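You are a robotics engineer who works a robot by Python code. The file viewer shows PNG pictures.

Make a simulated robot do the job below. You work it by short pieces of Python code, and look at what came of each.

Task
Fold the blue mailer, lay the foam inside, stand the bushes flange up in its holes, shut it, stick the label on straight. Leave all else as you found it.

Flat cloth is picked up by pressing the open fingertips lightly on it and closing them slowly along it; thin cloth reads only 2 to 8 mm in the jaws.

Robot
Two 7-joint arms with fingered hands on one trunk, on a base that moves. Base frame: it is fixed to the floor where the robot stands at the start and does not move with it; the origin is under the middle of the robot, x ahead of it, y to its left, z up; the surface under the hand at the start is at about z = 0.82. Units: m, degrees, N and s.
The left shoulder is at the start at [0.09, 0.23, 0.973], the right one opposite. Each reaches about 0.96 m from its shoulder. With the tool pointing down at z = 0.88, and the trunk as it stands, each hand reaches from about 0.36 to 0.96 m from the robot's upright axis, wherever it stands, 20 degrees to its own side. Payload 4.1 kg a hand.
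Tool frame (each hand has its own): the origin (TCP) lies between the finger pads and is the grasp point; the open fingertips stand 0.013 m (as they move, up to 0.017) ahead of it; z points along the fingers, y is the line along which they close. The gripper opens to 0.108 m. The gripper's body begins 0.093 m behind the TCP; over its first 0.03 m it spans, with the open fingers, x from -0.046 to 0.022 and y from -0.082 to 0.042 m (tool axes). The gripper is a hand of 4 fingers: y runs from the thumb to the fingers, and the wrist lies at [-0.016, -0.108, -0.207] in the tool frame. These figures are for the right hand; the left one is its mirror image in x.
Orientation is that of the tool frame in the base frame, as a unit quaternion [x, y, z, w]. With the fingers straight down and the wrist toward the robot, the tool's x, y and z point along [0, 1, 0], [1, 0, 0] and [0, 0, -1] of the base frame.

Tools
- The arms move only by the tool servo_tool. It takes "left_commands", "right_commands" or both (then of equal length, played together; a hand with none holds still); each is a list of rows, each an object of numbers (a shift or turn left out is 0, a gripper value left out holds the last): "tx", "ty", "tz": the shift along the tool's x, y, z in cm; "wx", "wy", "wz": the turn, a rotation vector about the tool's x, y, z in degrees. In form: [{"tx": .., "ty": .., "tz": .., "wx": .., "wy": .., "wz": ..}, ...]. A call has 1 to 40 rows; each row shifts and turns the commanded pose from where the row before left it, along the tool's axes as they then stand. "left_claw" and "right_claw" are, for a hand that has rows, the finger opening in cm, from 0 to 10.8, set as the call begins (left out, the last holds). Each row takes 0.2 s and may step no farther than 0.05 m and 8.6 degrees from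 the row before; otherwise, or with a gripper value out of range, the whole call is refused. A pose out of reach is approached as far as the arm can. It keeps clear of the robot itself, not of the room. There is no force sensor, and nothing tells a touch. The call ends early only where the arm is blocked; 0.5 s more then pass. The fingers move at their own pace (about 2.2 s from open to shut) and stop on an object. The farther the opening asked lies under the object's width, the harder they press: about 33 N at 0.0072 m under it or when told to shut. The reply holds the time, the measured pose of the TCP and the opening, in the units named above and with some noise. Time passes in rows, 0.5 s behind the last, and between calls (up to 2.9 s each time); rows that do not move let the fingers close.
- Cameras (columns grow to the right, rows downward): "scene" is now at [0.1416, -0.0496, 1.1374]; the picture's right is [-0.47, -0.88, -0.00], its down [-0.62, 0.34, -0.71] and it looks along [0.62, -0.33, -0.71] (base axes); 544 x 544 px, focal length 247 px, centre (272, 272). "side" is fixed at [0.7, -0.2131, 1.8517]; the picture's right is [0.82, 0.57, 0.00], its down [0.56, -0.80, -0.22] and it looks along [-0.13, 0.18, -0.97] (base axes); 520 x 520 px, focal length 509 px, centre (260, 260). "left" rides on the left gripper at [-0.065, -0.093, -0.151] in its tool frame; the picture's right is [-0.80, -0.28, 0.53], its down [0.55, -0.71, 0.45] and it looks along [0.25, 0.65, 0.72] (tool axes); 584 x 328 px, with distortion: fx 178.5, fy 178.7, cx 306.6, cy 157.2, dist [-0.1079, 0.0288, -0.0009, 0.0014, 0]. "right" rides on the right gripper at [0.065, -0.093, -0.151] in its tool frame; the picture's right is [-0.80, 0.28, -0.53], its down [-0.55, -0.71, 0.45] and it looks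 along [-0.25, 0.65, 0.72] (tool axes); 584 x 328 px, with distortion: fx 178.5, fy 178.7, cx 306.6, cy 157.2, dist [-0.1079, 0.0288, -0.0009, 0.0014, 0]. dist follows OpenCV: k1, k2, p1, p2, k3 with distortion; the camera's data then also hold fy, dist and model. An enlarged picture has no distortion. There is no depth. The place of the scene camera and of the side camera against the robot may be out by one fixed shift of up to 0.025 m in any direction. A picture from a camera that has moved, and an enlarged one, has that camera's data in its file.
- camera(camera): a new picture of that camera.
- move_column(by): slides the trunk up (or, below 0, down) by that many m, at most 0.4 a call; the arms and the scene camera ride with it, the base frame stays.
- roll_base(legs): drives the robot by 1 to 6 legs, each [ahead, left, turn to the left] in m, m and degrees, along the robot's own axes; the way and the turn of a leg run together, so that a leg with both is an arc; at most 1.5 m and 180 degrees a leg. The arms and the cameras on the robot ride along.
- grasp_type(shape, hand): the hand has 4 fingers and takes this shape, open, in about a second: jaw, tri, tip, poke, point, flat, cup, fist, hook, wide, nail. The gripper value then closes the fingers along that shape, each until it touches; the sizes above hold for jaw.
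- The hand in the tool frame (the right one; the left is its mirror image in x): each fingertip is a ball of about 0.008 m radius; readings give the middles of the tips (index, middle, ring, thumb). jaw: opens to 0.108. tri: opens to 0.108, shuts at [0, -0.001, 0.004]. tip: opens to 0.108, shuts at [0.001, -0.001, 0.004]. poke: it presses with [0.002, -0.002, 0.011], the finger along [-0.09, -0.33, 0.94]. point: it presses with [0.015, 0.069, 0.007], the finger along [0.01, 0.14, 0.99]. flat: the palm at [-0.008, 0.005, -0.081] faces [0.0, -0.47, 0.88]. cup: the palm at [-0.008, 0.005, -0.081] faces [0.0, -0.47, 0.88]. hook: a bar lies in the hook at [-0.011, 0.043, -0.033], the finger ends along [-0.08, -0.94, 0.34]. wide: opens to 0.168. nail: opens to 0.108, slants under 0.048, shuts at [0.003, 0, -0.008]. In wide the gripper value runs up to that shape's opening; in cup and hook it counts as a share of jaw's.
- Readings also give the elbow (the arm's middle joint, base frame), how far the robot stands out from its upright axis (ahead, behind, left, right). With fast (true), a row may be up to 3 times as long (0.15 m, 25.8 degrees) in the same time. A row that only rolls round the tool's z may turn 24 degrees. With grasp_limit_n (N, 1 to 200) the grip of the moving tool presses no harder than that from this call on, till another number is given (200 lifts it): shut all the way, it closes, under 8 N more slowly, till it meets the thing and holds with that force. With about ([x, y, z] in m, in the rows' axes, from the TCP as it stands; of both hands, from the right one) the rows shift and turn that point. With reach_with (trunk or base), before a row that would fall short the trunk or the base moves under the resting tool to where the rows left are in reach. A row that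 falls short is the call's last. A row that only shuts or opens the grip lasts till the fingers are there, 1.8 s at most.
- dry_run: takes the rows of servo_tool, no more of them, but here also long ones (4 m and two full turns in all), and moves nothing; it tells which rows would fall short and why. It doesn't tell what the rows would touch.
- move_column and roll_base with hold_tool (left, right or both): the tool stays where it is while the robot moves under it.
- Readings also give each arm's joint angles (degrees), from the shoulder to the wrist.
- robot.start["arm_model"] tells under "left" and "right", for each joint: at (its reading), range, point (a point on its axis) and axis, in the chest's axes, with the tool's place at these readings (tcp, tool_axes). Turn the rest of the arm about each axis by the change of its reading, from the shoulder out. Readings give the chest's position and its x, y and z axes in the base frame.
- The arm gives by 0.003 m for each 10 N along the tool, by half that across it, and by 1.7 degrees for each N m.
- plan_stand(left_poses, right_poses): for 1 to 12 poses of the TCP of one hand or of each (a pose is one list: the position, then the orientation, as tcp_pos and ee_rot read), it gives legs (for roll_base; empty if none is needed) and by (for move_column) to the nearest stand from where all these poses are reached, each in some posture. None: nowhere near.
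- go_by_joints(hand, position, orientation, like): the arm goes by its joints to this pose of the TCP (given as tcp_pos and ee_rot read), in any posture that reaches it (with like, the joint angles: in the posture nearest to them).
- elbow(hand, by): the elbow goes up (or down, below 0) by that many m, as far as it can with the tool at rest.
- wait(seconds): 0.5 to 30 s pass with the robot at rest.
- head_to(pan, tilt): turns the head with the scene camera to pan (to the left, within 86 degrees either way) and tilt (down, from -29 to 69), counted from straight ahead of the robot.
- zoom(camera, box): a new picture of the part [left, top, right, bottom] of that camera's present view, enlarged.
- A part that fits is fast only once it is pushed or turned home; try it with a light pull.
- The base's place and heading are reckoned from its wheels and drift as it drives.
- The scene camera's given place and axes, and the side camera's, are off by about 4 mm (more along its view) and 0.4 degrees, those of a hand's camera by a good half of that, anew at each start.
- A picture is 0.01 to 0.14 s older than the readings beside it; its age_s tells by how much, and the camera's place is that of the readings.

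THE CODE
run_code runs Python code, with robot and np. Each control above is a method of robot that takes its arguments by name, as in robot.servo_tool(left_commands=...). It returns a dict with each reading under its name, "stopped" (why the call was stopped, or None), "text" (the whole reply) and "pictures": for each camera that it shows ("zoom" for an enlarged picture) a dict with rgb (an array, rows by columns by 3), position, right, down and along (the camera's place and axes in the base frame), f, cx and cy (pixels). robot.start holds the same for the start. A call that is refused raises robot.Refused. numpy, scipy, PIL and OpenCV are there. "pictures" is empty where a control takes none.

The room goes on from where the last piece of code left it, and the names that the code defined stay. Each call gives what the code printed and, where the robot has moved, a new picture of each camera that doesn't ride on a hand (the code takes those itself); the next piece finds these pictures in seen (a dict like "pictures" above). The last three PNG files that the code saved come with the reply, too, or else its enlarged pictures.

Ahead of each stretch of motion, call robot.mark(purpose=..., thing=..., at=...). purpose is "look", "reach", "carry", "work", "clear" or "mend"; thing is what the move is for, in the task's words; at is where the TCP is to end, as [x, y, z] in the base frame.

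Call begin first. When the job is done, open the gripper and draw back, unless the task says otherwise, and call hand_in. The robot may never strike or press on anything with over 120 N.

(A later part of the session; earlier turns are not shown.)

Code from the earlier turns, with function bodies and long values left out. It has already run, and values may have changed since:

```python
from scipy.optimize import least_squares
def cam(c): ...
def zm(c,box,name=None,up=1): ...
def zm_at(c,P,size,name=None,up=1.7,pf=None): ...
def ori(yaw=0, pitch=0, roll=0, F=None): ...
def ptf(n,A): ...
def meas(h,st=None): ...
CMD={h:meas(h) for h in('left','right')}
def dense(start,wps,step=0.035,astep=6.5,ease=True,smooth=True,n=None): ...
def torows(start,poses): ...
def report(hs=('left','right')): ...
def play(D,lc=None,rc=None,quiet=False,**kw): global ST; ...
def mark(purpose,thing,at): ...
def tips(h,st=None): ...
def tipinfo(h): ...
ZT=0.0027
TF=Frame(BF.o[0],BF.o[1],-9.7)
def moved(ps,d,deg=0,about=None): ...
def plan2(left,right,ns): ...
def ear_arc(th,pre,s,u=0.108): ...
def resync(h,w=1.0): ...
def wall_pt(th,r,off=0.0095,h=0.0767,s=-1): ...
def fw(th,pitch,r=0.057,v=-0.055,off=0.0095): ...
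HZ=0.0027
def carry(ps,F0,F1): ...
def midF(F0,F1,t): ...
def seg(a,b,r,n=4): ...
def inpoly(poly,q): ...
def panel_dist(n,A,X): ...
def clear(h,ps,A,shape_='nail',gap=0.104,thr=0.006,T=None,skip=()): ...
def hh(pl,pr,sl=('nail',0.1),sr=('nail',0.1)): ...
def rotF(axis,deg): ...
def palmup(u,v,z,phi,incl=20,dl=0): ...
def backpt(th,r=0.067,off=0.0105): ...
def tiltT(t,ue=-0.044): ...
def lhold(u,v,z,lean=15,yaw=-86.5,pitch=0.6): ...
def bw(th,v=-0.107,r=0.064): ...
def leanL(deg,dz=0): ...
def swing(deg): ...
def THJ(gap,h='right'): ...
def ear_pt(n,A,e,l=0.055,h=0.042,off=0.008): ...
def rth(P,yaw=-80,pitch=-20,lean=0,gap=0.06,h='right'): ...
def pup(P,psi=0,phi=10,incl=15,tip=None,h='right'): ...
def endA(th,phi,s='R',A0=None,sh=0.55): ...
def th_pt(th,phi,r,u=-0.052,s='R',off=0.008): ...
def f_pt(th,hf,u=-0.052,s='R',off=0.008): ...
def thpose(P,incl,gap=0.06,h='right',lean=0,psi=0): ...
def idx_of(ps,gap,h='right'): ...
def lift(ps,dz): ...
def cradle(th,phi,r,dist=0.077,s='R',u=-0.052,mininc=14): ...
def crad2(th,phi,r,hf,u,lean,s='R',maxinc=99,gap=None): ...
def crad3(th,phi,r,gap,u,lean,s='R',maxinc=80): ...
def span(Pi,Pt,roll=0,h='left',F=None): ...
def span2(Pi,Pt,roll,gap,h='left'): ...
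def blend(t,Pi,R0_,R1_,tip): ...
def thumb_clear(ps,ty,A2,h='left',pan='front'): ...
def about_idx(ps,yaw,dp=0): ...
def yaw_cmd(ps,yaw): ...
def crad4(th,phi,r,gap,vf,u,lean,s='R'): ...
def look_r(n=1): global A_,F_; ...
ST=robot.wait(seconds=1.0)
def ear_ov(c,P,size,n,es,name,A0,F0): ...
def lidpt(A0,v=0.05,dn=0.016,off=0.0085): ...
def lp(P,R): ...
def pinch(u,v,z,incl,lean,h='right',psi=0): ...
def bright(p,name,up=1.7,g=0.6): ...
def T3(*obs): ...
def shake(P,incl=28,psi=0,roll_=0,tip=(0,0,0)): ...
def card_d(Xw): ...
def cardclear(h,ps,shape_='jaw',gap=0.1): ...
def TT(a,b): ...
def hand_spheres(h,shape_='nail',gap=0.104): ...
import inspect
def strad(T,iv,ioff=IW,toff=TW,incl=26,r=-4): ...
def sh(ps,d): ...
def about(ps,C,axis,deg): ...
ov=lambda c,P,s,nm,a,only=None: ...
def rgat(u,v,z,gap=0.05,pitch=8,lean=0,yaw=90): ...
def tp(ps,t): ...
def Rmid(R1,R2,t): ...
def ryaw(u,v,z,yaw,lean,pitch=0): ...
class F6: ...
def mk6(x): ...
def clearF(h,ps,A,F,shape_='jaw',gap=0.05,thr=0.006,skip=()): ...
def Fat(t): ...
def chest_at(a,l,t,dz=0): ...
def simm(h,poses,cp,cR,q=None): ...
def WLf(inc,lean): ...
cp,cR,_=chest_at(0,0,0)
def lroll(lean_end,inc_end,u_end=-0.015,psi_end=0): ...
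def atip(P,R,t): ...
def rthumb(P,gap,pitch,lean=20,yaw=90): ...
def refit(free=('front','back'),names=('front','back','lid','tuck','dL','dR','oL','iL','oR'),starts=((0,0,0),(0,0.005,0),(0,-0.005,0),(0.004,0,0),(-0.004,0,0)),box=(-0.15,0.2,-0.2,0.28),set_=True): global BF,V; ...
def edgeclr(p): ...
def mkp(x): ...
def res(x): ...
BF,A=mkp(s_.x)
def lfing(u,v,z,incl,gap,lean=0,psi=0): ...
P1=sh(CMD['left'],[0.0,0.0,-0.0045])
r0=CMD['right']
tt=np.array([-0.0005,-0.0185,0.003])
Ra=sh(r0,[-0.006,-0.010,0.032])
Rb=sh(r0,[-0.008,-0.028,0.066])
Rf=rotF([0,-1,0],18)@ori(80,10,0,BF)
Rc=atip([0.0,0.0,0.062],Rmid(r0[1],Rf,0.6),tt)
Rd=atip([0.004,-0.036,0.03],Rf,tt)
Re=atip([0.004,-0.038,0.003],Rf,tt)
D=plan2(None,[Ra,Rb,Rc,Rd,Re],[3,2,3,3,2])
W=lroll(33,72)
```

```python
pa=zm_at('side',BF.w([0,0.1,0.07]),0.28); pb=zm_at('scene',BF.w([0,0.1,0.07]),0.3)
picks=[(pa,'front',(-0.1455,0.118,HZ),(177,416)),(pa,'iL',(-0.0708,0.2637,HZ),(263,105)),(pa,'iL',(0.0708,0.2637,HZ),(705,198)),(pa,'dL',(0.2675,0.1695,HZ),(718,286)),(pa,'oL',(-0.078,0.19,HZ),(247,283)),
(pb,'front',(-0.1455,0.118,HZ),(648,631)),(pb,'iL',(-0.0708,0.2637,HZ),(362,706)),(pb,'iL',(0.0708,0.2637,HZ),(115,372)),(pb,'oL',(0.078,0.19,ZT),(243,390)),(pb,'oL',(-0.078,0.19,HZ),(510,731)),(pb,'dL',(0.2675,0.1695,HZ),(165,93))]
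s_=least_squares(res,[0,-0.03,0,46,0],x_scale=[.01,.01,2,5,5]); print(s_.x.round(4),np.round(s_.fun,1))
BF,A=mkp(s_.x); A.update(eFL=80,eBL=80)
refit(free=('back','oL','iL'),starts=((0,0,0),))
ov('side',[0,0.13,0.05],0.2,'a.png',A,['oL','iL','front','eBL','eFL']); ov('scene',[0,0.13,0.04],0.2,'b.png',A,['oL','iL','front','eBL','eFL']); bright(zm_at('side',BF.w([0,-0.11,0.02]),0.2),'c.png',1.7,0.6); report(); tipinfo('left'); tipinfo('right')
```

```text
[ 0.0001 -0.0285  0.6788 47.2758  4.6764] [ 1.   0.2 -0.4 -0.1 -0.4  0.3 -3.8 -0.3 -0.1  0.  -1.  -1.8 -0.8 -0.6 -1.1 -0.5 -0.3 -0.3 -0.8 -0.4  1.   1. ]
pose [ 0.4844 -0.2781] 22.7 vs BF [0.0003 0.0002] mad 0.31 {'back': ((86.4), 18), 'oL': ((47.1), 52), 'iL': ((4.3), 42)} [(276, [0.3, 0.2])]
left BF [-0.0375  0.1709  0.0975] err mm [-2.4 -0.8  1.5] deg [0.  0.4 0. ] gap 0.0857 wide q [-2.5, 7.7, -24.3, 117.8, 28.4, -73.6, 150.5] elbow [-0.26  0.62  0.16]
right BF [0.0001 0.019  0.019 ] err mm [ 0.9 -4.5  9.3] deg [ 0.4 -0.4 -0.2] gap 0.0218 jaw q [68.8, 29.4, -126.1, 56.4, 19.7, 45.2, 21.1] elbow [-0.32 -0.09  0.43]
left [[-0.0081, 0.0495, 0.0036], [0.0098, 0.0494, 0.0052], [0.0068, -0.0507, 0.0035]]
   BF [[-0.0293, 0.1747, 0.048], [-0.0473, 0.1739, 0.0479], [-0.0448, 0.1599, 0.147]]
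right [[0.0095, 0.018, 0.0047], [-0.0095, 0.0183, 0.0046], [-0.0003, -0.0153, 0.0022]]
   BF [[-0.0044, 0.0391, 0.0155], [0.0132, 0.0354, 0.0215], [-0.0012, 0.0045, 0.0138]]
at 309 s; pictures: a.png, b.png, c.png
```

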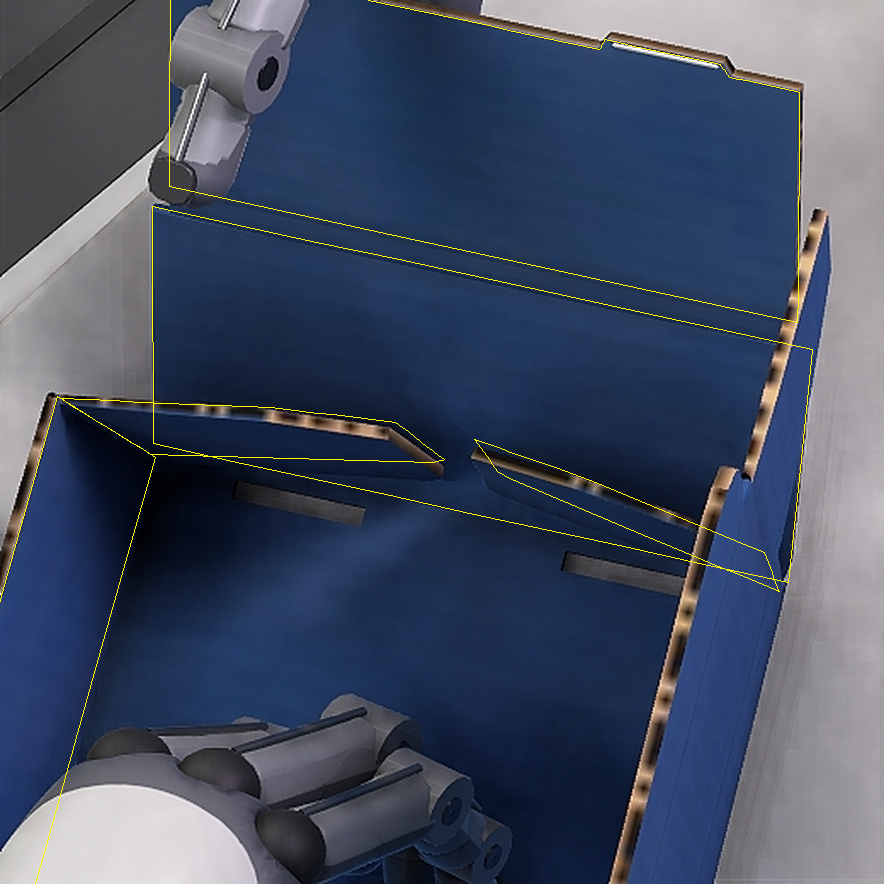

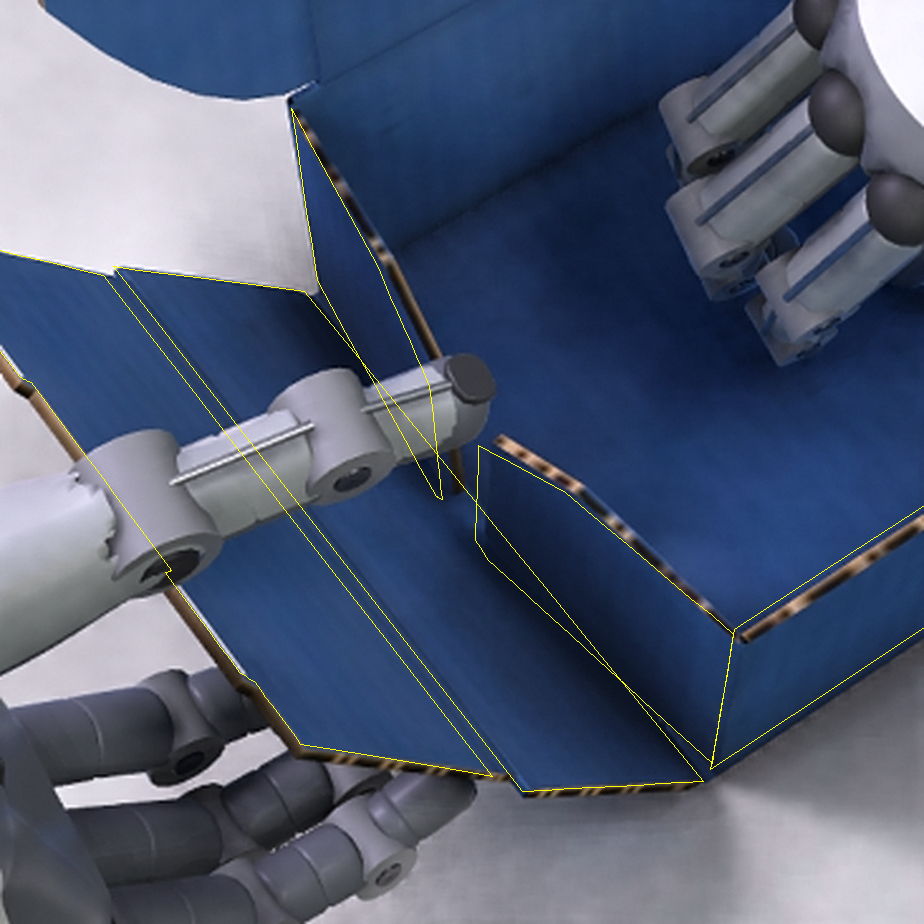

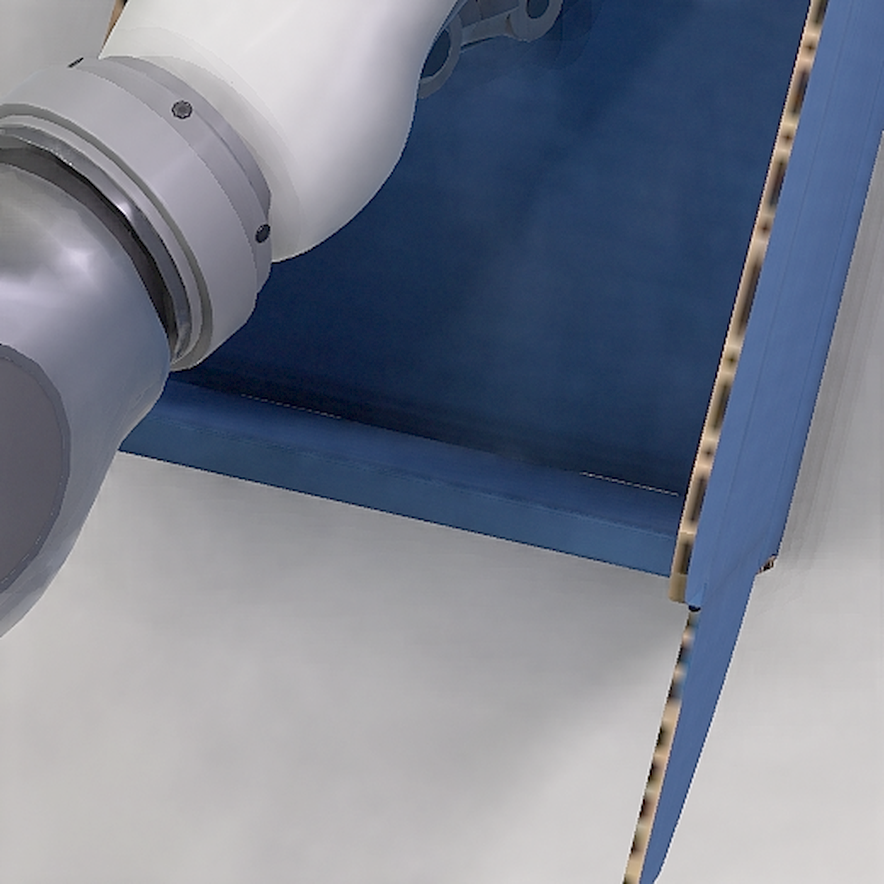

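```python
A.update(eFL=83,eBL=83)
Rf=rotF([0,-1,0],18)@ori(78,10,0,BF)
Ra=sh(CMD['right'],[0,-0.006,0.02]); Rd=atip([0.002,-0.040,0.022],Rf,tt); Re=atip([0.002,-0.042,0.0035],Rf,tt)
D=plan2(None,[Ra,Rd,Re],[2,3,2]); print([clear('right',p,A,'jaw',0.02,thr=0.006,skip=('floor',)) for p in D['right']])
mark('mend','mailer floor',Re[0]); play(D)
print(f_pt(47,0.069,-0.04,'L'),[round(float((panel_dist('oL',A,BF.l(tips('left')))[i]-0.008)*1000),1) for i in range(3)])
P1=sh(CMD['left'],[0.001,-0.006,0.001])
mark('work','mailer left end wall',P1[0]); play(plan2([P1],None,[3])); tipinfo('left')
A['oL']=51; refit(free=('back','oL','iL'),starts=((0,0,0),))
ov('side',[0,0.13,0.05],0.2,'a.png',A,['oL','iL','front','eBL','eFL']); bright(zm_at('side',BF.w([0,-0.11,0.02]),0.2),'c.png',1.7,0.6)
```

```text
[[], [], [], [], [], [], [('index', 'table', 0), ('middle', 'table', 6), ('thumb', 'table', -4)]]
t 310.7 rows 7
right BF [ 0.0052 -0.029   0.0196] err mm [ 2.1 -4.4  9.2] deg [ 0.3 -0.4 -0.2] gap 0.0189 jaw q [65.7, 26.5, -127.3, 40.0, 18.6, 58.4, 24.0] elbow [-0.32 -0.07  0.4 ]
[-0.04    0.1759  0.0459] [-1.7, -2.6, 3.5]
t 312.6 rows 3
left BF [-0.0347  0.1664  0.0968] err mm [-0.6  0.6 -0.2] deg [ 0.1  0.4 -0. ] gap 0.0858 wide q [-1.5, 7.4, -24.2, 116.9, 28.3, -73.8, 150.6] elbow [-0.25  0.61  0.16]
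left [[-0.0092, 0.0507, 0.0037], [0.0098, 0.0494, 0.0052], [0.0068, -0.0507, 0.0035]]
   BF [[-0.0254, 0.1701, 0.0461], [-0.0444, 0.1693, 0.0472], [-0.0419, 0.1554, 0.1464]]
pose [ 0.4847 -0.279 ] 23.23 vs BF [-0.    -0.001] mad 0.41 {'back': ((86.4), 17), 'oL': ((49.8), 52), 'iL': ((3.4), 73)} [(280, [-0.0, -1.0])]
at 313 s; pictures: scene, side, a.png, c.png
```

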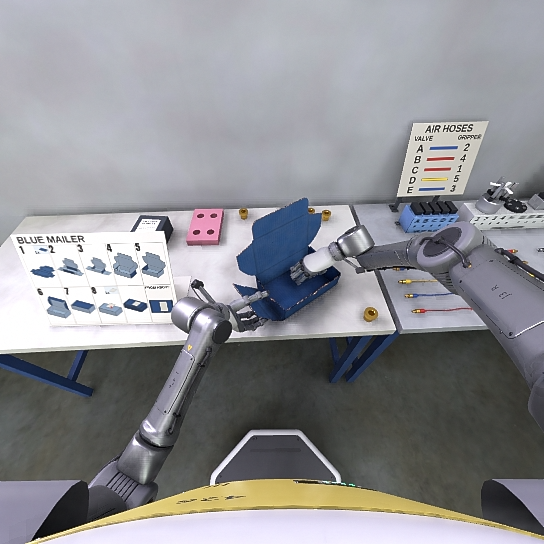

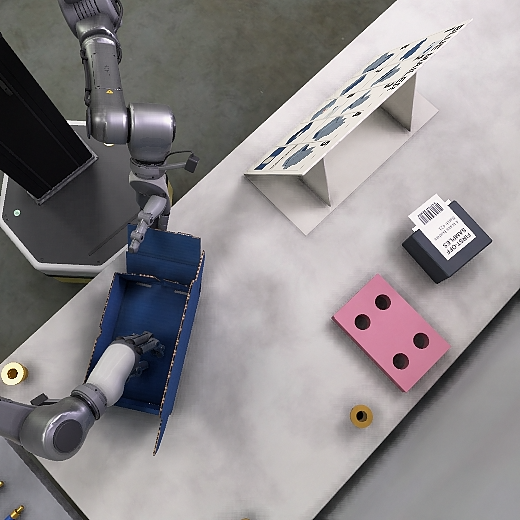

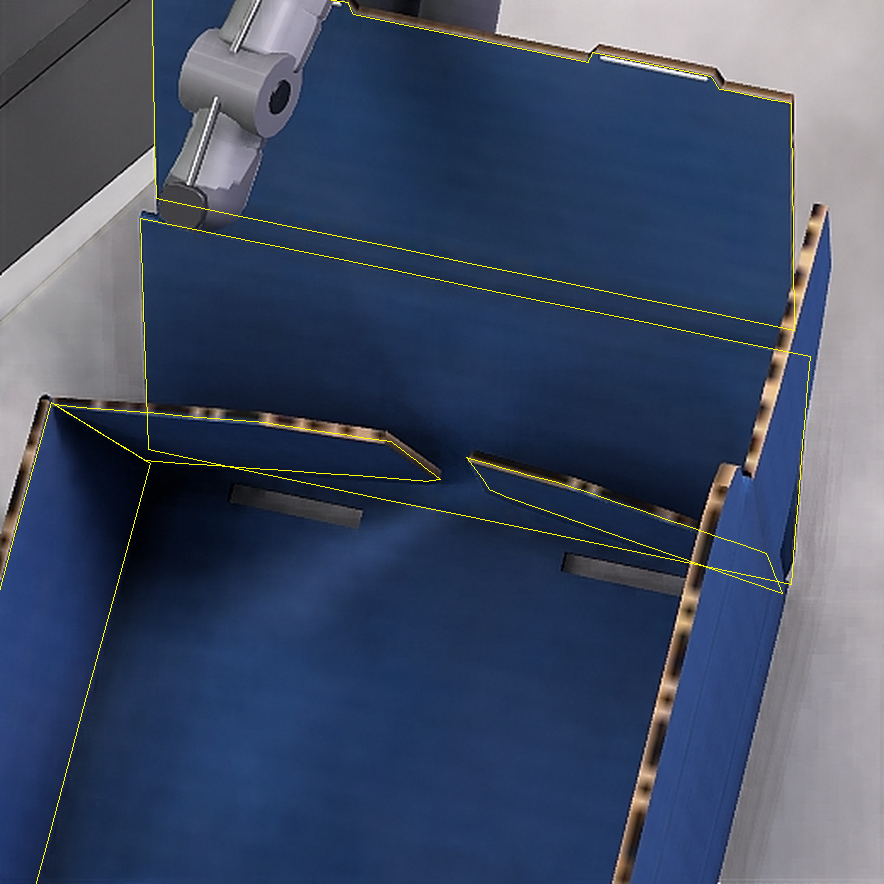

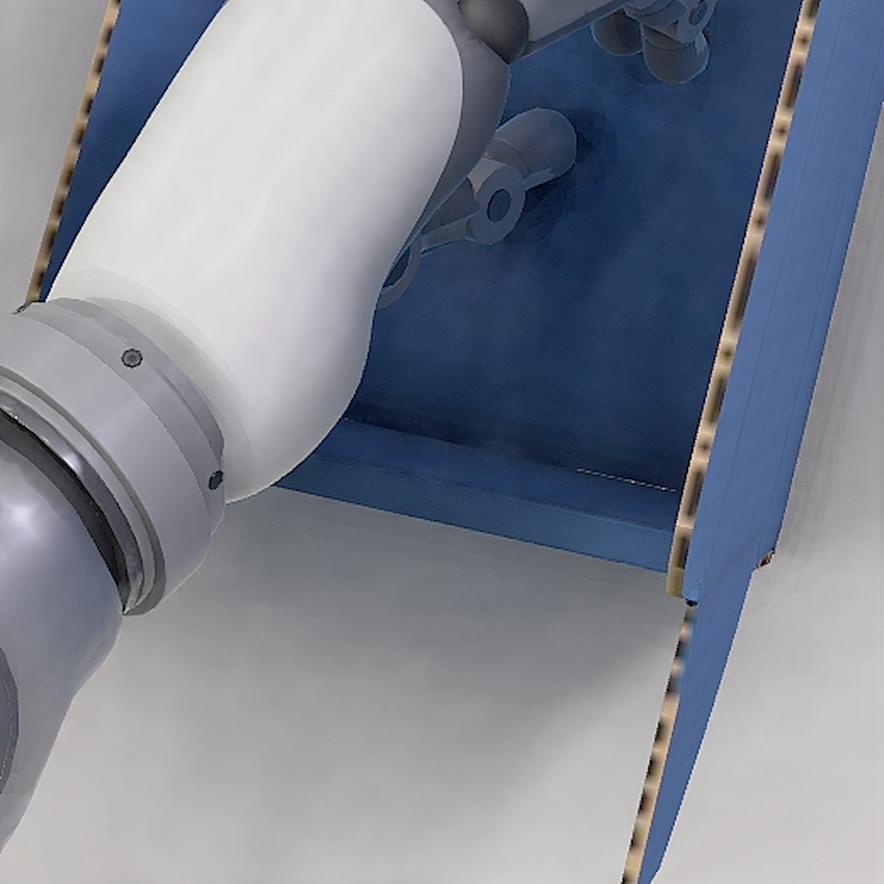

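```python
cp,cR,_=chest_at(0,0,0)
def lf(th,hf,incl,gap,u=-0.036,lean=0,psi=0): 
    P=f_pt(th,hf,u,'L',off=0.0075); return lfing(P[0],P[1],P[2],incl,gap,lean,psi)
def phi_of(ps,gap,th=90):
    S=hand_spheres('left','jaw',gap)['thumb']; X=BF.l(S[:,:3]@ps[1].T+ps[0])
    for phi in np.arange(182,-20,-1.):
        a={**A,'oL':th,'sL':phi/2,'iL':phi/2}; d=panel_dist('iL',a,X)-S[:,3]
        if d.min()<0: R_,t=ptf('iL',a); return phi,int(d.argmin()),round(float(((X[d.argmin()]-t)@R_)[1]-0.1967),3)
W1=[(58,0.066,6),(68,0.066,0),(78,0.064,-4),(89,0.060,-6)]
for th,hf,inc in W1:
    ps=lf(th,hf,inc,0.086); print(th,tp(ps,THJ(0.086,'left')).round(3),clear('left',ps,{**A,'oL':th},'jaw',0.086,thr=0.006))
W2=[(0.054,-3,0.05,-0.034,0),(0.055,30,0.05,-0.026,12),(0.054,55,0.05,-0.018,24),(0.048,70,0.05,-0.014,32),(0.040,75,0.036,-0.012,33),(0.039,75,0.022,-0.012,33),(0.039,75,0.009,-0.012,33)]
PS=[lf(90,hf,inc,g,u,le) for hf,inc,g,u,le in W2]
for ps,w in zip(PS,W2): print(w,phi_of(ps,w[2]),tp(ps,THJ(w[2],'left')).round(3),hh(ps,meas('right'),('jaw',w[2]),('jaw',0.02)),clear('left',ps,{**A,'oL':90},'jaw',w[2],thr=0.006,skip=('oL','iL','sL','eFL','eBL')))
q=None
for ps in [lf(th,hf,inc,0.086) for th,hf,inc in W1]+PS:
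    r=simm('left',dense(CMD['left'],[ps])[-1:] if q is None else [ps],cp,cR,q); q=r[4]; print(r)
```

```text
58 [-0.041  0.155  0.155] [('index', 'oL', 0), ('index', 'sL', 0), ('index', 'iL', 5), ('middle', 'oL', 0), ('middle', 'sL', 0), ('middle', 'iL', 5), ('ring', 'oL', 3), ('ring', 'sL', 3), ('ring', 'iL', 5)]
68 [-0.041  0.156  0.162] [('index', 'oL', 0), ('index', 'sL', 0), ('index', 'iL', 5), ('middle', 'oL', 0), ('middle', 'sL', 0), ('middle', 'iL', 5), ('ring', 'oL', 3), ('ring', 'sL', 3)]
78 [-0.041  0.152  0.165] [('index', 'oL', 0), ('index', 'sL', 1), ('middle', 'oL', 0), ('middle', 'sL', 1), ('ring', 'oL', 3), ('ring', 'sL', 4)]
89 [-0.041  0.144  0.164] [('index', 'eFL', -3), ('index', 'oL', 0), ('index', 'sL', 4), ('middle', 'eFL', -1), ('middle', 'oL', 0), ('middle', 'sL', 4), ('ring', 'eFL', 5), ('ring', 'oL', 3)]
(0.054, -3, 0.05, -0.034, 0) (np.float64(-5.0), 0, 0.045) [-0.036  0.136  0.122] 109 []
(0.055, 30, 0.05, -0.026, 12) (np.float64(45.0), 0, 0.039) [-0.04   0.099  0.114] 90 []
(0.054, 55, 0.05, -0.018, 24) (np.float64(86.0), 0, 0.04) [-0.035  0.078  0.091] 63 []
(0.048, 70, 0.05, -0.014, 32) (np.float64(113.0), 0, 0.045) [-0.028  0.07   0.07 ] 49 []
(0.04, 75, 0.036, -0.012, 33) (np.float64(139.0), 0, 0.039) [-0.02   0.081  0.054] 60 []
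(0.039, 75, 0.022, -0.012, 33) (np.float64(162.0), 0, 0.03) [-0.018  0.095  0.051] 74 []
(0.039, 75, 0.009, -0.012, 33) (np.float64(182.0), 3, 0.005) [-0.016  0.108  0.048] 86 []
(21, 7, np.float64(0.0), np.float64(0.16), array([ -3.,   5., -24., 117.,  26., -71., 151.]))
(24, 7, np.float64(0.0), np.float64(0.16), array([ -5.,   5., -23., 117.,  30., -65., 148.]))
(27, 7, np.float64(0.0), np.float64(0.16), array([ -5.,   5., -23., 115.,  33., -60., 145.]))
(27, 2, np.float64(0.0), np.float64(0.16), array([ -5.,   4., -23., 114.,  35., -58., 144.]))
(27, 2, np.float64(0.0), np.float64(0.16), array([ -4.,   4., -23., 110.,  33., -58., 144.]))
(12, 7, np.float64(0.0), np.float64(0.17), array([  8.,  -3., -34., 106.,  -2., -88., 160.]))
(3, 7, np.float64(0.0), np.float64(0.19), array([  19.,   -9.,  -42.,   88.,  -18., -105.,  169.]))
(2, 7, np.float64(0.0), np.float64(0.22), array([  22.,  -20.,  -35.,   66.,  -37., -106.,  170.]))
(2, 2, np.float64(2.6), np.float64(0.23), array([  23.,  -21.,  -33.,   61.,  -39., -106.,  170.]))
(2, 2, np.float64(1.7), np.float64(0.23), array([  22.,  -21.,  -32.,   62.,  -40., -106.,  170.]))
(2, 2, np.float64(0.8), np.float64(0.22), array([  22.,  -21.,  -32.,   62.,  -41., -106.,  170.]))
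at 313 s; pictures: none, as the robot has not moved
```

```python
q0=np.array([-4.,4,-23,110,33,-58,144])
def path(inc,le,psi): return [lf(90,hf,i_,g,u,le*f,psi*f) for hf,i_,g,u,f in((0.055,30,0.05,-0.026,0.4),(0.054,55,0.05,-0.018,0.75),(0.048,min(70,inc),0.05,-0.014,1),(0.04,inc,0.036,-0.012,1),(0.039,inc,0.009,-0.012,1))]
for psi in(-20,-10,0,10):
    print(psi,[(le,)+tuple(float(x) for x in simm('left',dense(PS[0],path(74,le,psi)),cp,cR,q0)[:3]) for le in(15,24,33)])
for a,l,t in((0.0,-0.12,10),(0.03,-0.2,18),(0.06,-0.28,25),(0.03,-0.28,10)):
    c2,R2_,b1=chest_at(a,l,t); print((a,l,t),TF.l(b1)[:2].round(2),[(le,)+tuple(float(x) for x in simm('left',dense(PS[0],path(78,le,0)),c2,R2_,q0)[:3]) for le in(24,33)],simm('right',[CMD['right']],c2,R2_)[:4])
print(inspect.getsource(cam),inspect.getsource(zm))
```

```text
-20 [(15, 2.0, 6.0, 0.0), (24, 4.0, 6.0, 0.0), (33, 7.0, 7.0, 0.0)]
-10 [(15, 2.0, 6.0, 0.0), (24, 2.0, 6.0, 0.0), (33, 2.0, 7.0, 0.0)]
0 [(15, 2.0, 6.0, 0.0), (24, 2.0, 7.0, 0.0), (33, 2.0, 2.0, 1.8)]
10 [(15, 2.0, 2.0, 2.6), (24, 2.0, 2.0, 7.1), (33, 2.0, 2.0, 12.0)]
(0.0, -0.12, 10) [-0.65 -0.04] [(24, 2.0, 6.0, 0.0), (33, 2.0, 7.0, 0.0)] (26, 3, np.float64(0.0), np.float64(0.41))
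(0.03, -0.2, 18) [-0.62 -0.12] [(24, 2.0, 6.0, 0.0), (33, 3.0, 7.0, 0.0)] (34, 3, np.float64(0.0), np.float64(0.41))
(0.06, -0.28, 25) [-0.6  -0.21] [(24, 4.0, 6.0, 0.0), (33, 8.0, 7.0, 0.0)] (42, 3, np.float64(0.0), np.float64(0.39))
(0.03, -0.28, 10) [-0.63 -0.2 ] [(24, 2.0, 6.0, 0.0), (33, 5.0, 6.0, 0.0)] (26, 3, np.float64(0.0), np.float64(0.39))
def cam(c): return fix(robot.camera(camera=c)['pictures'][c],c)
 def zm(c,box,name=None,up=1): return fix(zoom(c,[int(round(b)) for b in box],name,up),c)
at 313 s; pictures: none, as the robot has not moved
```

```python
def lidx(u,v,z,incl,gap,lean=0,psi=0): return pup([u,v,z],psi,lean,incl,(-0.009,gap/2+0.008,0.004),'left')
WL=[lf(th,hf,inc,0.086,u) for (th,hf,inc),u in zip(W1,(-0.035,-0.033,-0.031,-0.030))]
mark('work','mailer left end wall',WL[-1][0])
play(plan2(WL,None,[3,2,2,3]))
A['oL']=89; refit(free=('back','oL','iL'),starts=((0,0,0),(0,-0.005,0))); tipinfo('left')
A.update(eFL=90,eBL=90)
ov('side',[0,0.11,0.07],0.22,'a.png',A,['oL','iL','front','eBL','eFL']); bright(zm_at('right',BF.w([0.0,0.12,0.07]),0.2),'b.png',1.7,0.6); bright(zm_at('side',BF.w([0,-0.11,0.02]),0.2),'c.png',1.7,0.6)
```

```text
t 315.1 rows 10
left BF [-0.0296  0.1417  0.1121] err mm [ 0.4  0.2 -0.7] deg [ 0.1  0.1 -0.2] gap 0.0858 wide q [-4.0, 5.4, -22.5, 113.7, 35.9, -57.7, 143.9] elbow [-0.27  0.62  0.16]
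pose [ 0.4849 -0.2793] 23.27 vs BF [-0.     -0.0003] mad 0.56 {'back': ((86.1), 12), 'oL': ((91.8), 55), 'iL': ((-7.8), 33)} [(153, [-0.0, -0.3]), (149, [-0.0, -0.3])]
left [[-0.0084, 0.0506, 0.0043], [0.0103, 0.0491, 0.0037], [0.0068, -0.0507, 0.0035]]
   BF [[-0.0213, 0.1324, 0.0622], [-0.04, 0.1332, 0.0637], [-0.0362, 0.144, 0.1629]]
at 315 s; pictures: scene, side, a.png, b.png, c.png
```

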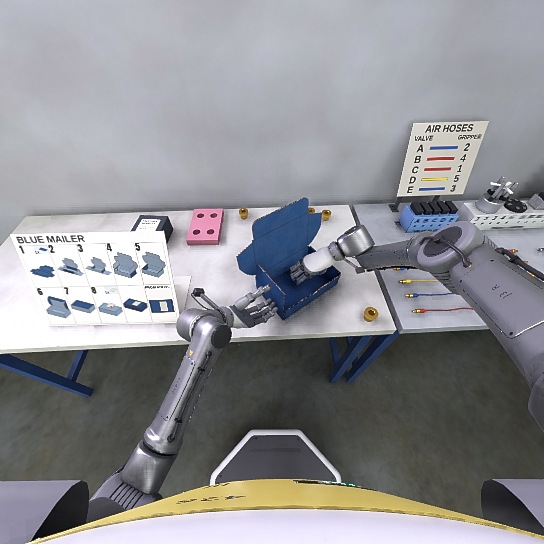

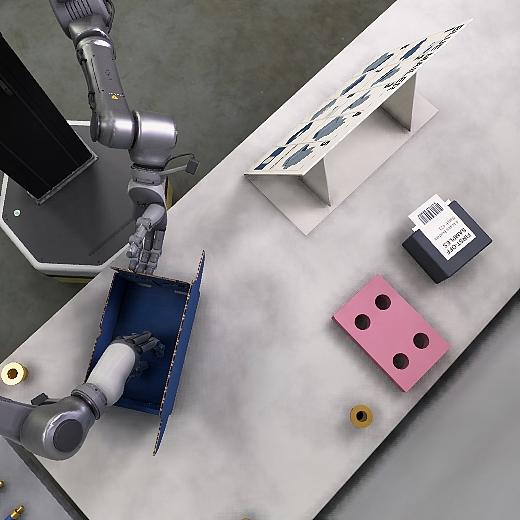

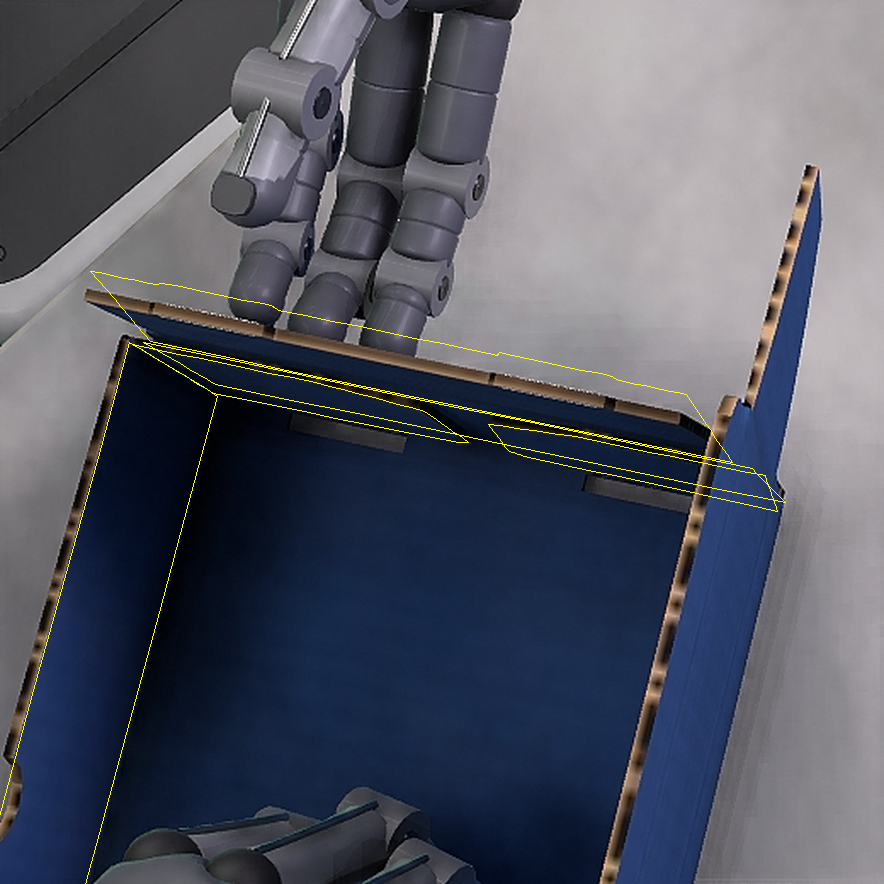

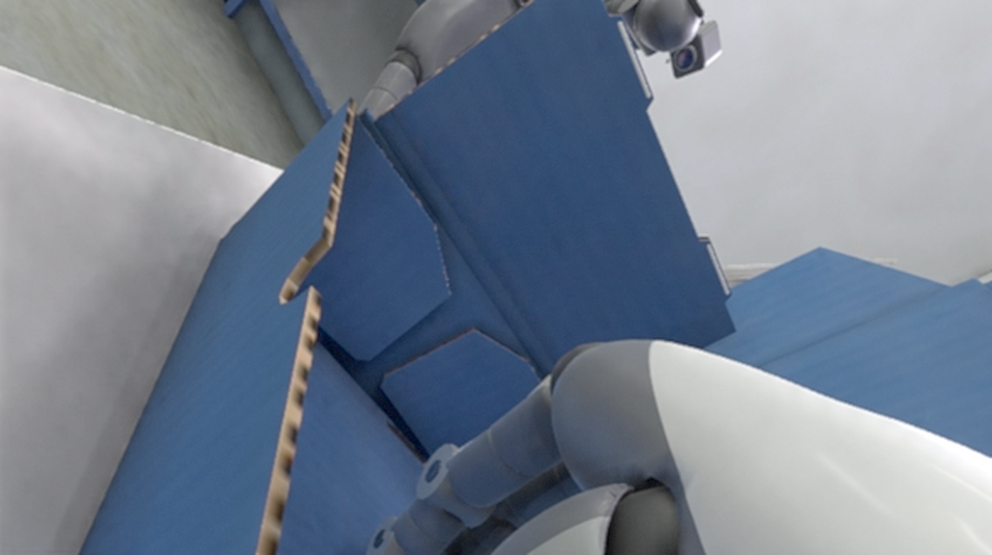

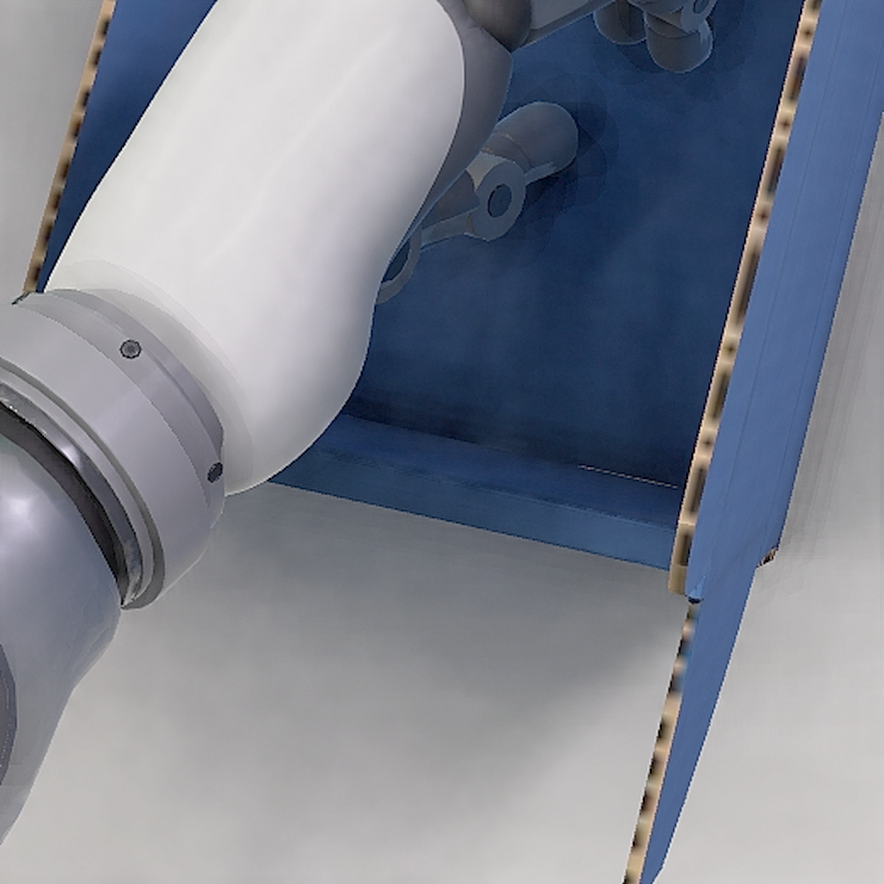

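```python
A.update(oL=90,sL=1,iL=1)
W2=[(-0.019,0.056,-3,0.05,0,0),(-0.008,0.058,30,0.05,10,-5),(0.004,0.058,55,0.05,21,-10),(0.012,0.053,70,0.05,29,-14),(0.014,0.046,75,0.036,30,-14),(0.014,0.043,76,0.022,30,-14),(0.014,0.042,76,0.009,30,-14)]
PS=[lidx(u,0.1305,z,inc,g,le,psi) for u,z,inc,g,le,psi in W2]
for ps,w in zip(PS,W2): print(w,phi_of(ps,w[3]),tp(ps,THJ(w[3],'left')).round(3),hh(ps,meas('right'),('jaw',w[3]),('jaw',0.02)),clear('left',ps,{**A,'oL':90},'jaw',w[3],thr=0.004,skip=('iL','sL','eFL','eBL')))
Dall=dense(CMD['left'],PS); print(simm('left',Dall,cp,cR))
r=robot.dry_run(left_commands=torows(CMD['left'],Dall)); print(r['text'][:500])
```

```text
(-0.019, 0.056, -3, 0.05, 0, 0) (np.float64(-4.0), 0, 0.044) [-0.03   0.135  0.122] 107 [('index', 'oL', -1), ('middle', 'oL', -1), ('ring', 'oL', 3)]
(-0.008, 0.058, 30, 0.05, 10, -5) (np.float64(44.0), 0, 0.037) [-0.031  0.1    0.113] 88 [('index', 'oL', -1), ('middle', 'oL', 0)]
(0.004, 0.058, 55, 0.05, 21, -10) (np.float64(87.0), 0, 0.034) [-0.029  0.082  0.09 ] 64 [('index', 'oL', -1), ('middle', 'oL', 2)]
(0.012, 0.053, 70, 0.05, 29, -14) (np.float64(118.0), 0, 0.038) [-0.023  0.076  0.068] 53 [('index', 'oL', -1), ('middle', 'oL', 3)]
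(0.014, 0.046, 75, 0.036, 30, -14) (np.float64(146.0), 0, 0.034) [-0.013  0.086  0.054] 64 [('index', 'oL', -1), ('middle', 'oL', 3)]
(0.014, 0.043, 76, 0.022, 30, -14) (np.float64(182.0), 3, 0.004) [-0.007  0.098  0.047] 77 [('index', 'oL', -1), ('middle', 'oL', 3)]
(0.014, 0.042, 76, 0.009, 30, -14) (np.float64(182.0), 1, 0.019) [-0.002  0.11   0.044] 90 [('index', 'oL', -1), ('middle', 'oL', 3), ('thumb', 'oL', -7)]
(3, 7, np.float64(0.0), np.float64(0.21), array([  26.,   -6.,  -50.,   73.,  -17., -109.,  169.]))
every row is in reach
left fingertips at the last pose, as now bent (base frame): [[0.443, -0.117, 0.853], [0.428, -0.121, 0.844], [0.41, -0.121, 0.838], [0.435, -0.218, 0.868]]
at 315 s; pictures: scene, side
```

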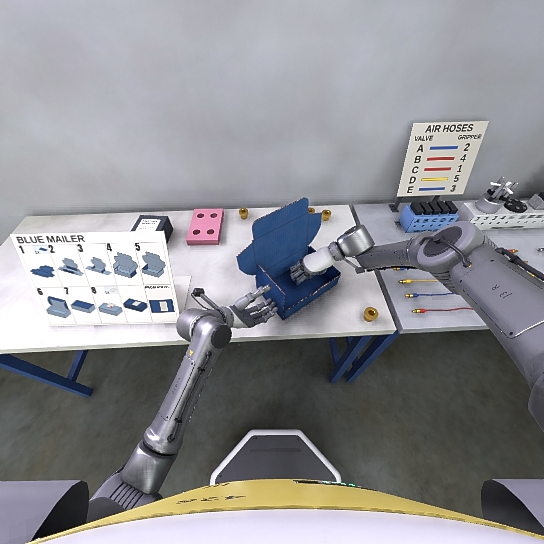

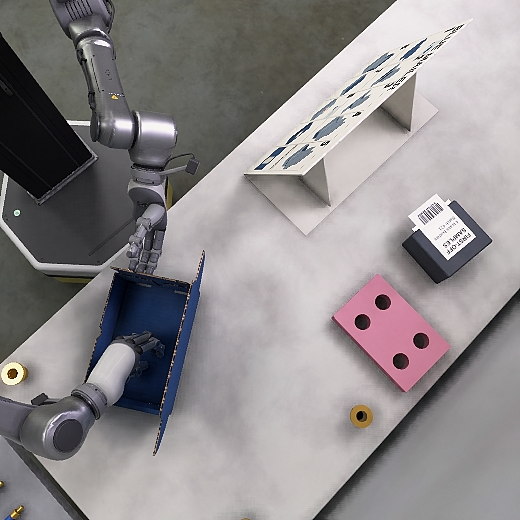

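```python
mark('work','mailer left inner panel',PS[3][0])
play(plan2([PS[0]],None,[5]),lc=5.0,grasp_limit_n=20); tipinfo('left')
ok=abs(ST['left_finger_gap']-0.05)<0.008 and abs(BF.l(tips('left'))[0][2]-0.056)<0.008
print(ok)
if ok:
    play(plan2(PS[1:4],None,[6,5,4])); tipinfo('left')
    A.update(sL=58,iL=58); refit(free=('back','oL','iL'),starts=((0,0,0),))
ov('side',[0,0.1,0.07],0.22,'a.png',A,['oL','iL','front','eBL','eFL']); bright(zm_at('right',BF.w([0.0,0.11,0.06]),0.2),'b.png',1.7,0.6); bright(cam('left'),'c.png',1.7,0.7)
```

```text
t 316.5 rows 5
left BF [-0.0286  0.1371  0.0868] err mm [-0.6  0.9 -1.9] deg [ 0.   0.  -0.2] gap 0.0438 wide q [-3.2, 4.4, -22.9, 110.2, 33.6, -57.8, 144.0] elbow [-0.27  0.61  0.16]
left [[-0.0087, 0.0269, 0.0028], [0.0099, 0.0299, 0.0028], [0.0012, -0.0249, 0.0018]]
   BF [[-0.02, 0.1329, 0.0601], [-0.0386, 0.1327, 0.0571], [-0.0297, 0.1366, 0.1118]]
True
t 320.1 rows 15
left BF [-0.0115  0.1049  0.0619] err mm [-1.6 -0.5  0.1] deg [ 0.2 -0.1 -0.1] gap 0.0494 wide q [28.5, -1.4, -55.0, 82.0, -8.8, -110.8, 172.1] elbow [-0.15  0.44  0.21]
left [[-0.0087, 0.0326, 0.0032], [0.0097, 0.0324, 0.0048], [0.0027, -0.0319, 0.0026]]
   BF [[0.0097, 0.13, 0.0537], [-0.0054, 0.133, 0.0435], [-0.0252, 0.0765, 0.0681]]
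pose [ 0.4862 -0.2789] 22.99 vs BF [ 0.0014 -0.0001] mad 0.5 {'back': ((87.1), 3), 'oL': ((88.2), 57), 'iL': ((156.8), 13)} [(123, [1.4, -0.1])]
at 320 s; pictures: scene, side, a.png, b.png, c.png
```

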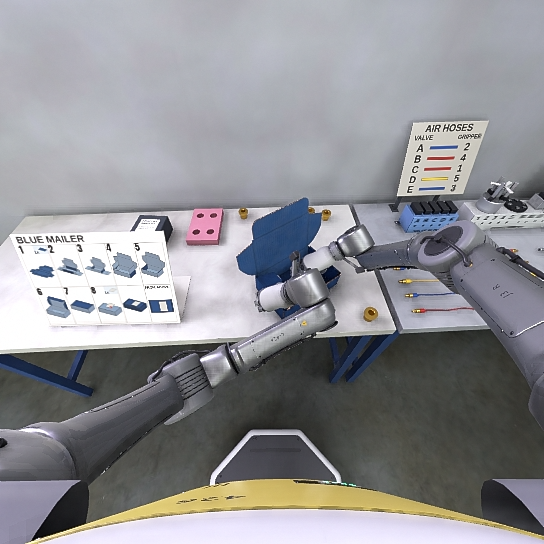

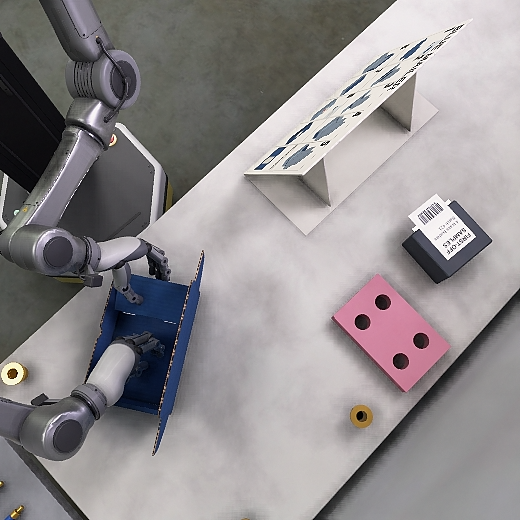

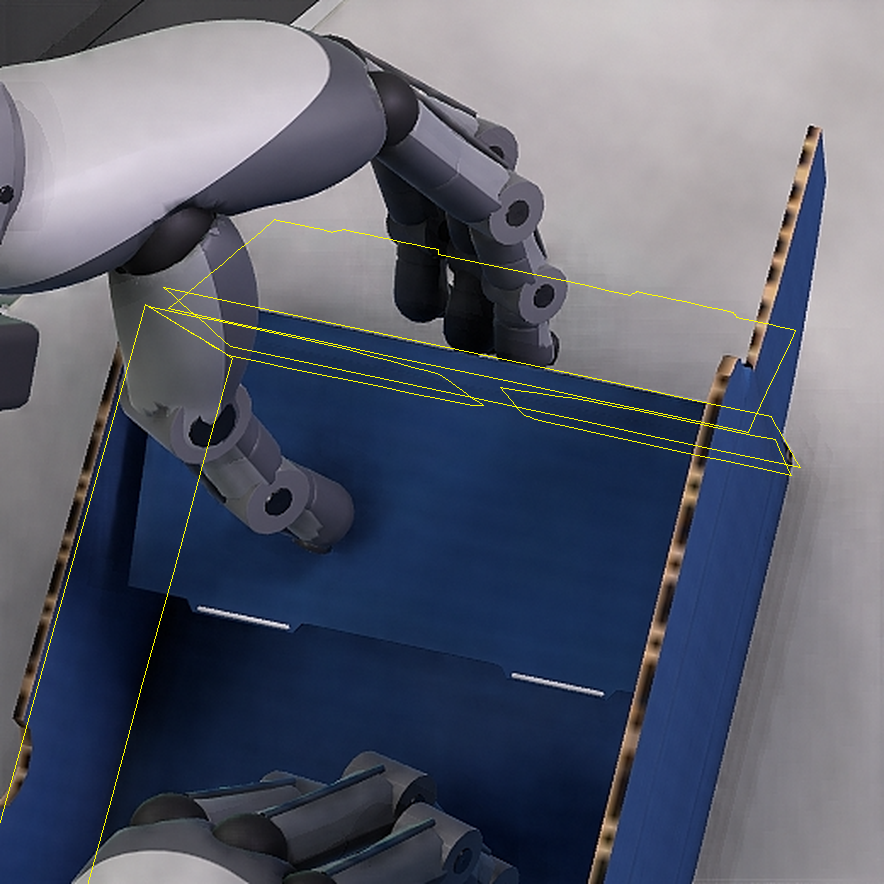

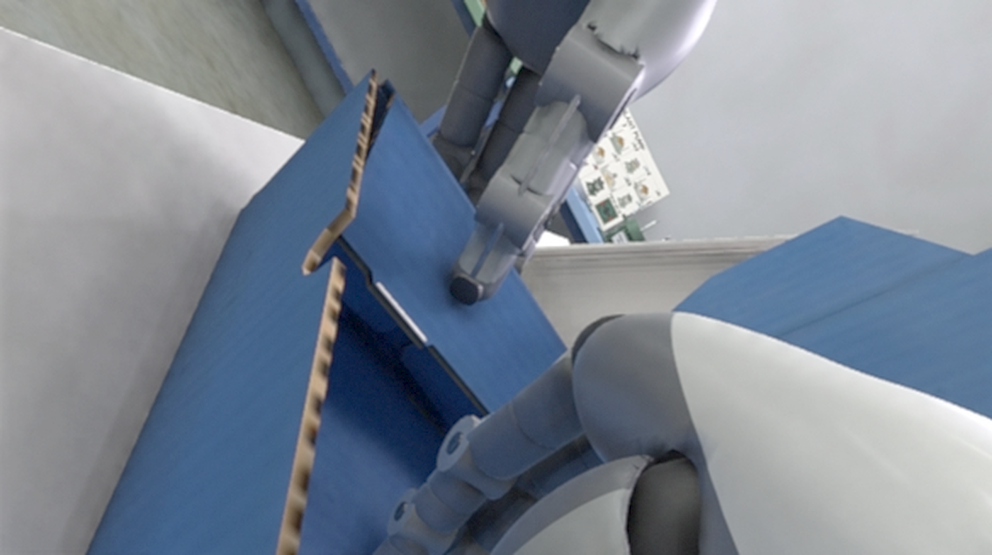

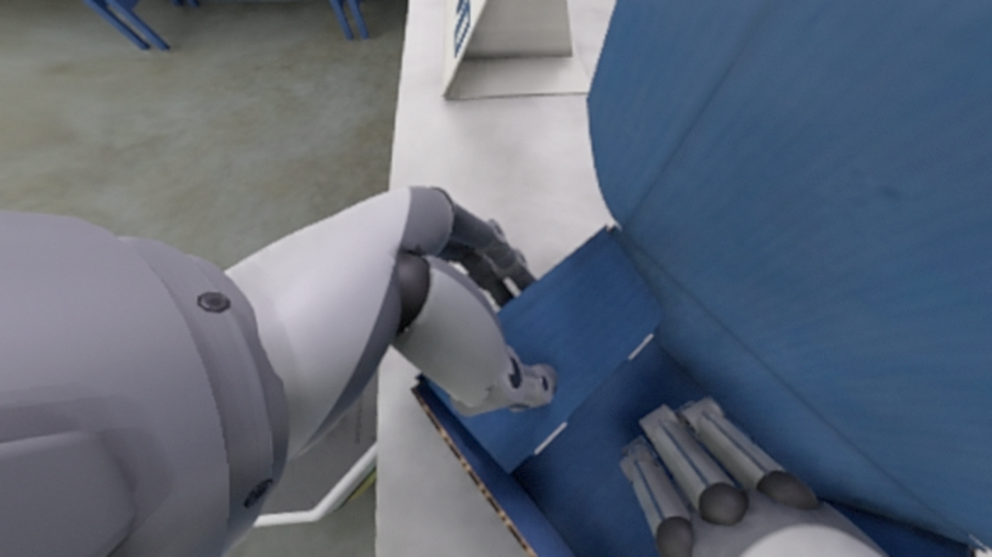

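```python
A.update(oL=89,sL=56,iL=56)
Pa=lidx(0.012,0.1297,0.046,74,0.036,28,-15); Pb=lidx(0.012,0.1297,0.042,76,0.022,27,-16)
D=plan2([Pa,Pb],None,[2,2]); print(robot.dry_run(left_commands=torows(CMD['left'],D['left']))['text'][:100])
play(D,lc=2.2,grasp_limit_n=30); tipinfo('left')
refit(free=('back','oL'),names=('front','back','lid','tuck','dL','dR','oL','oR'),starts=((0,0,0),))
zm_at('side',BF.w([0,0.1,0.05]),0.22,'a.png'); bright(zm_at('right',BF.w([0.0,0.11,0.04]),0.2),'b.png',1.7,0.6); bright(zm_at('left',BF.w([0.02,0.11,0.03]),0.14),'c.png',1.7,0.6)
```

```text
every row is in reach
left fingertips at the last pose, as now bent (base frame): [[0.446, -0.141, 0
t 321.4 rows 4
left BF [-0.0063  0.1147  0.0445] err mm [-2.1 -1.5 -1. ] deg [ 0.2 -0.   0.1] gap 0.0431 wide q [30.3, -1.5, -55.9, 77.4, -6.1, -112.3, 171.6] elbow [-0.15  0.43  0.22]
left [[-0.0096, 0.028, 0.0043], [0.0098, 0.0267, 0.0035], [0.0026, -0.0315, 0.0022]]
   BF [[0.014, 0.136, 0.039], [-0.0034, 0.1399, 0.0312], [-0.0196, 0.0862, 0.0483]]
pose [ 0.4862 -0.2789] 22.93 vs BF [0. 0.] mad 0.41 {'back': ((87.4), 2), 'oL': ((86.5), 55)} [(114, [0.0, 0.0])]
at 322 s; pictures: scene, side, a.png, b.png, c.png
```

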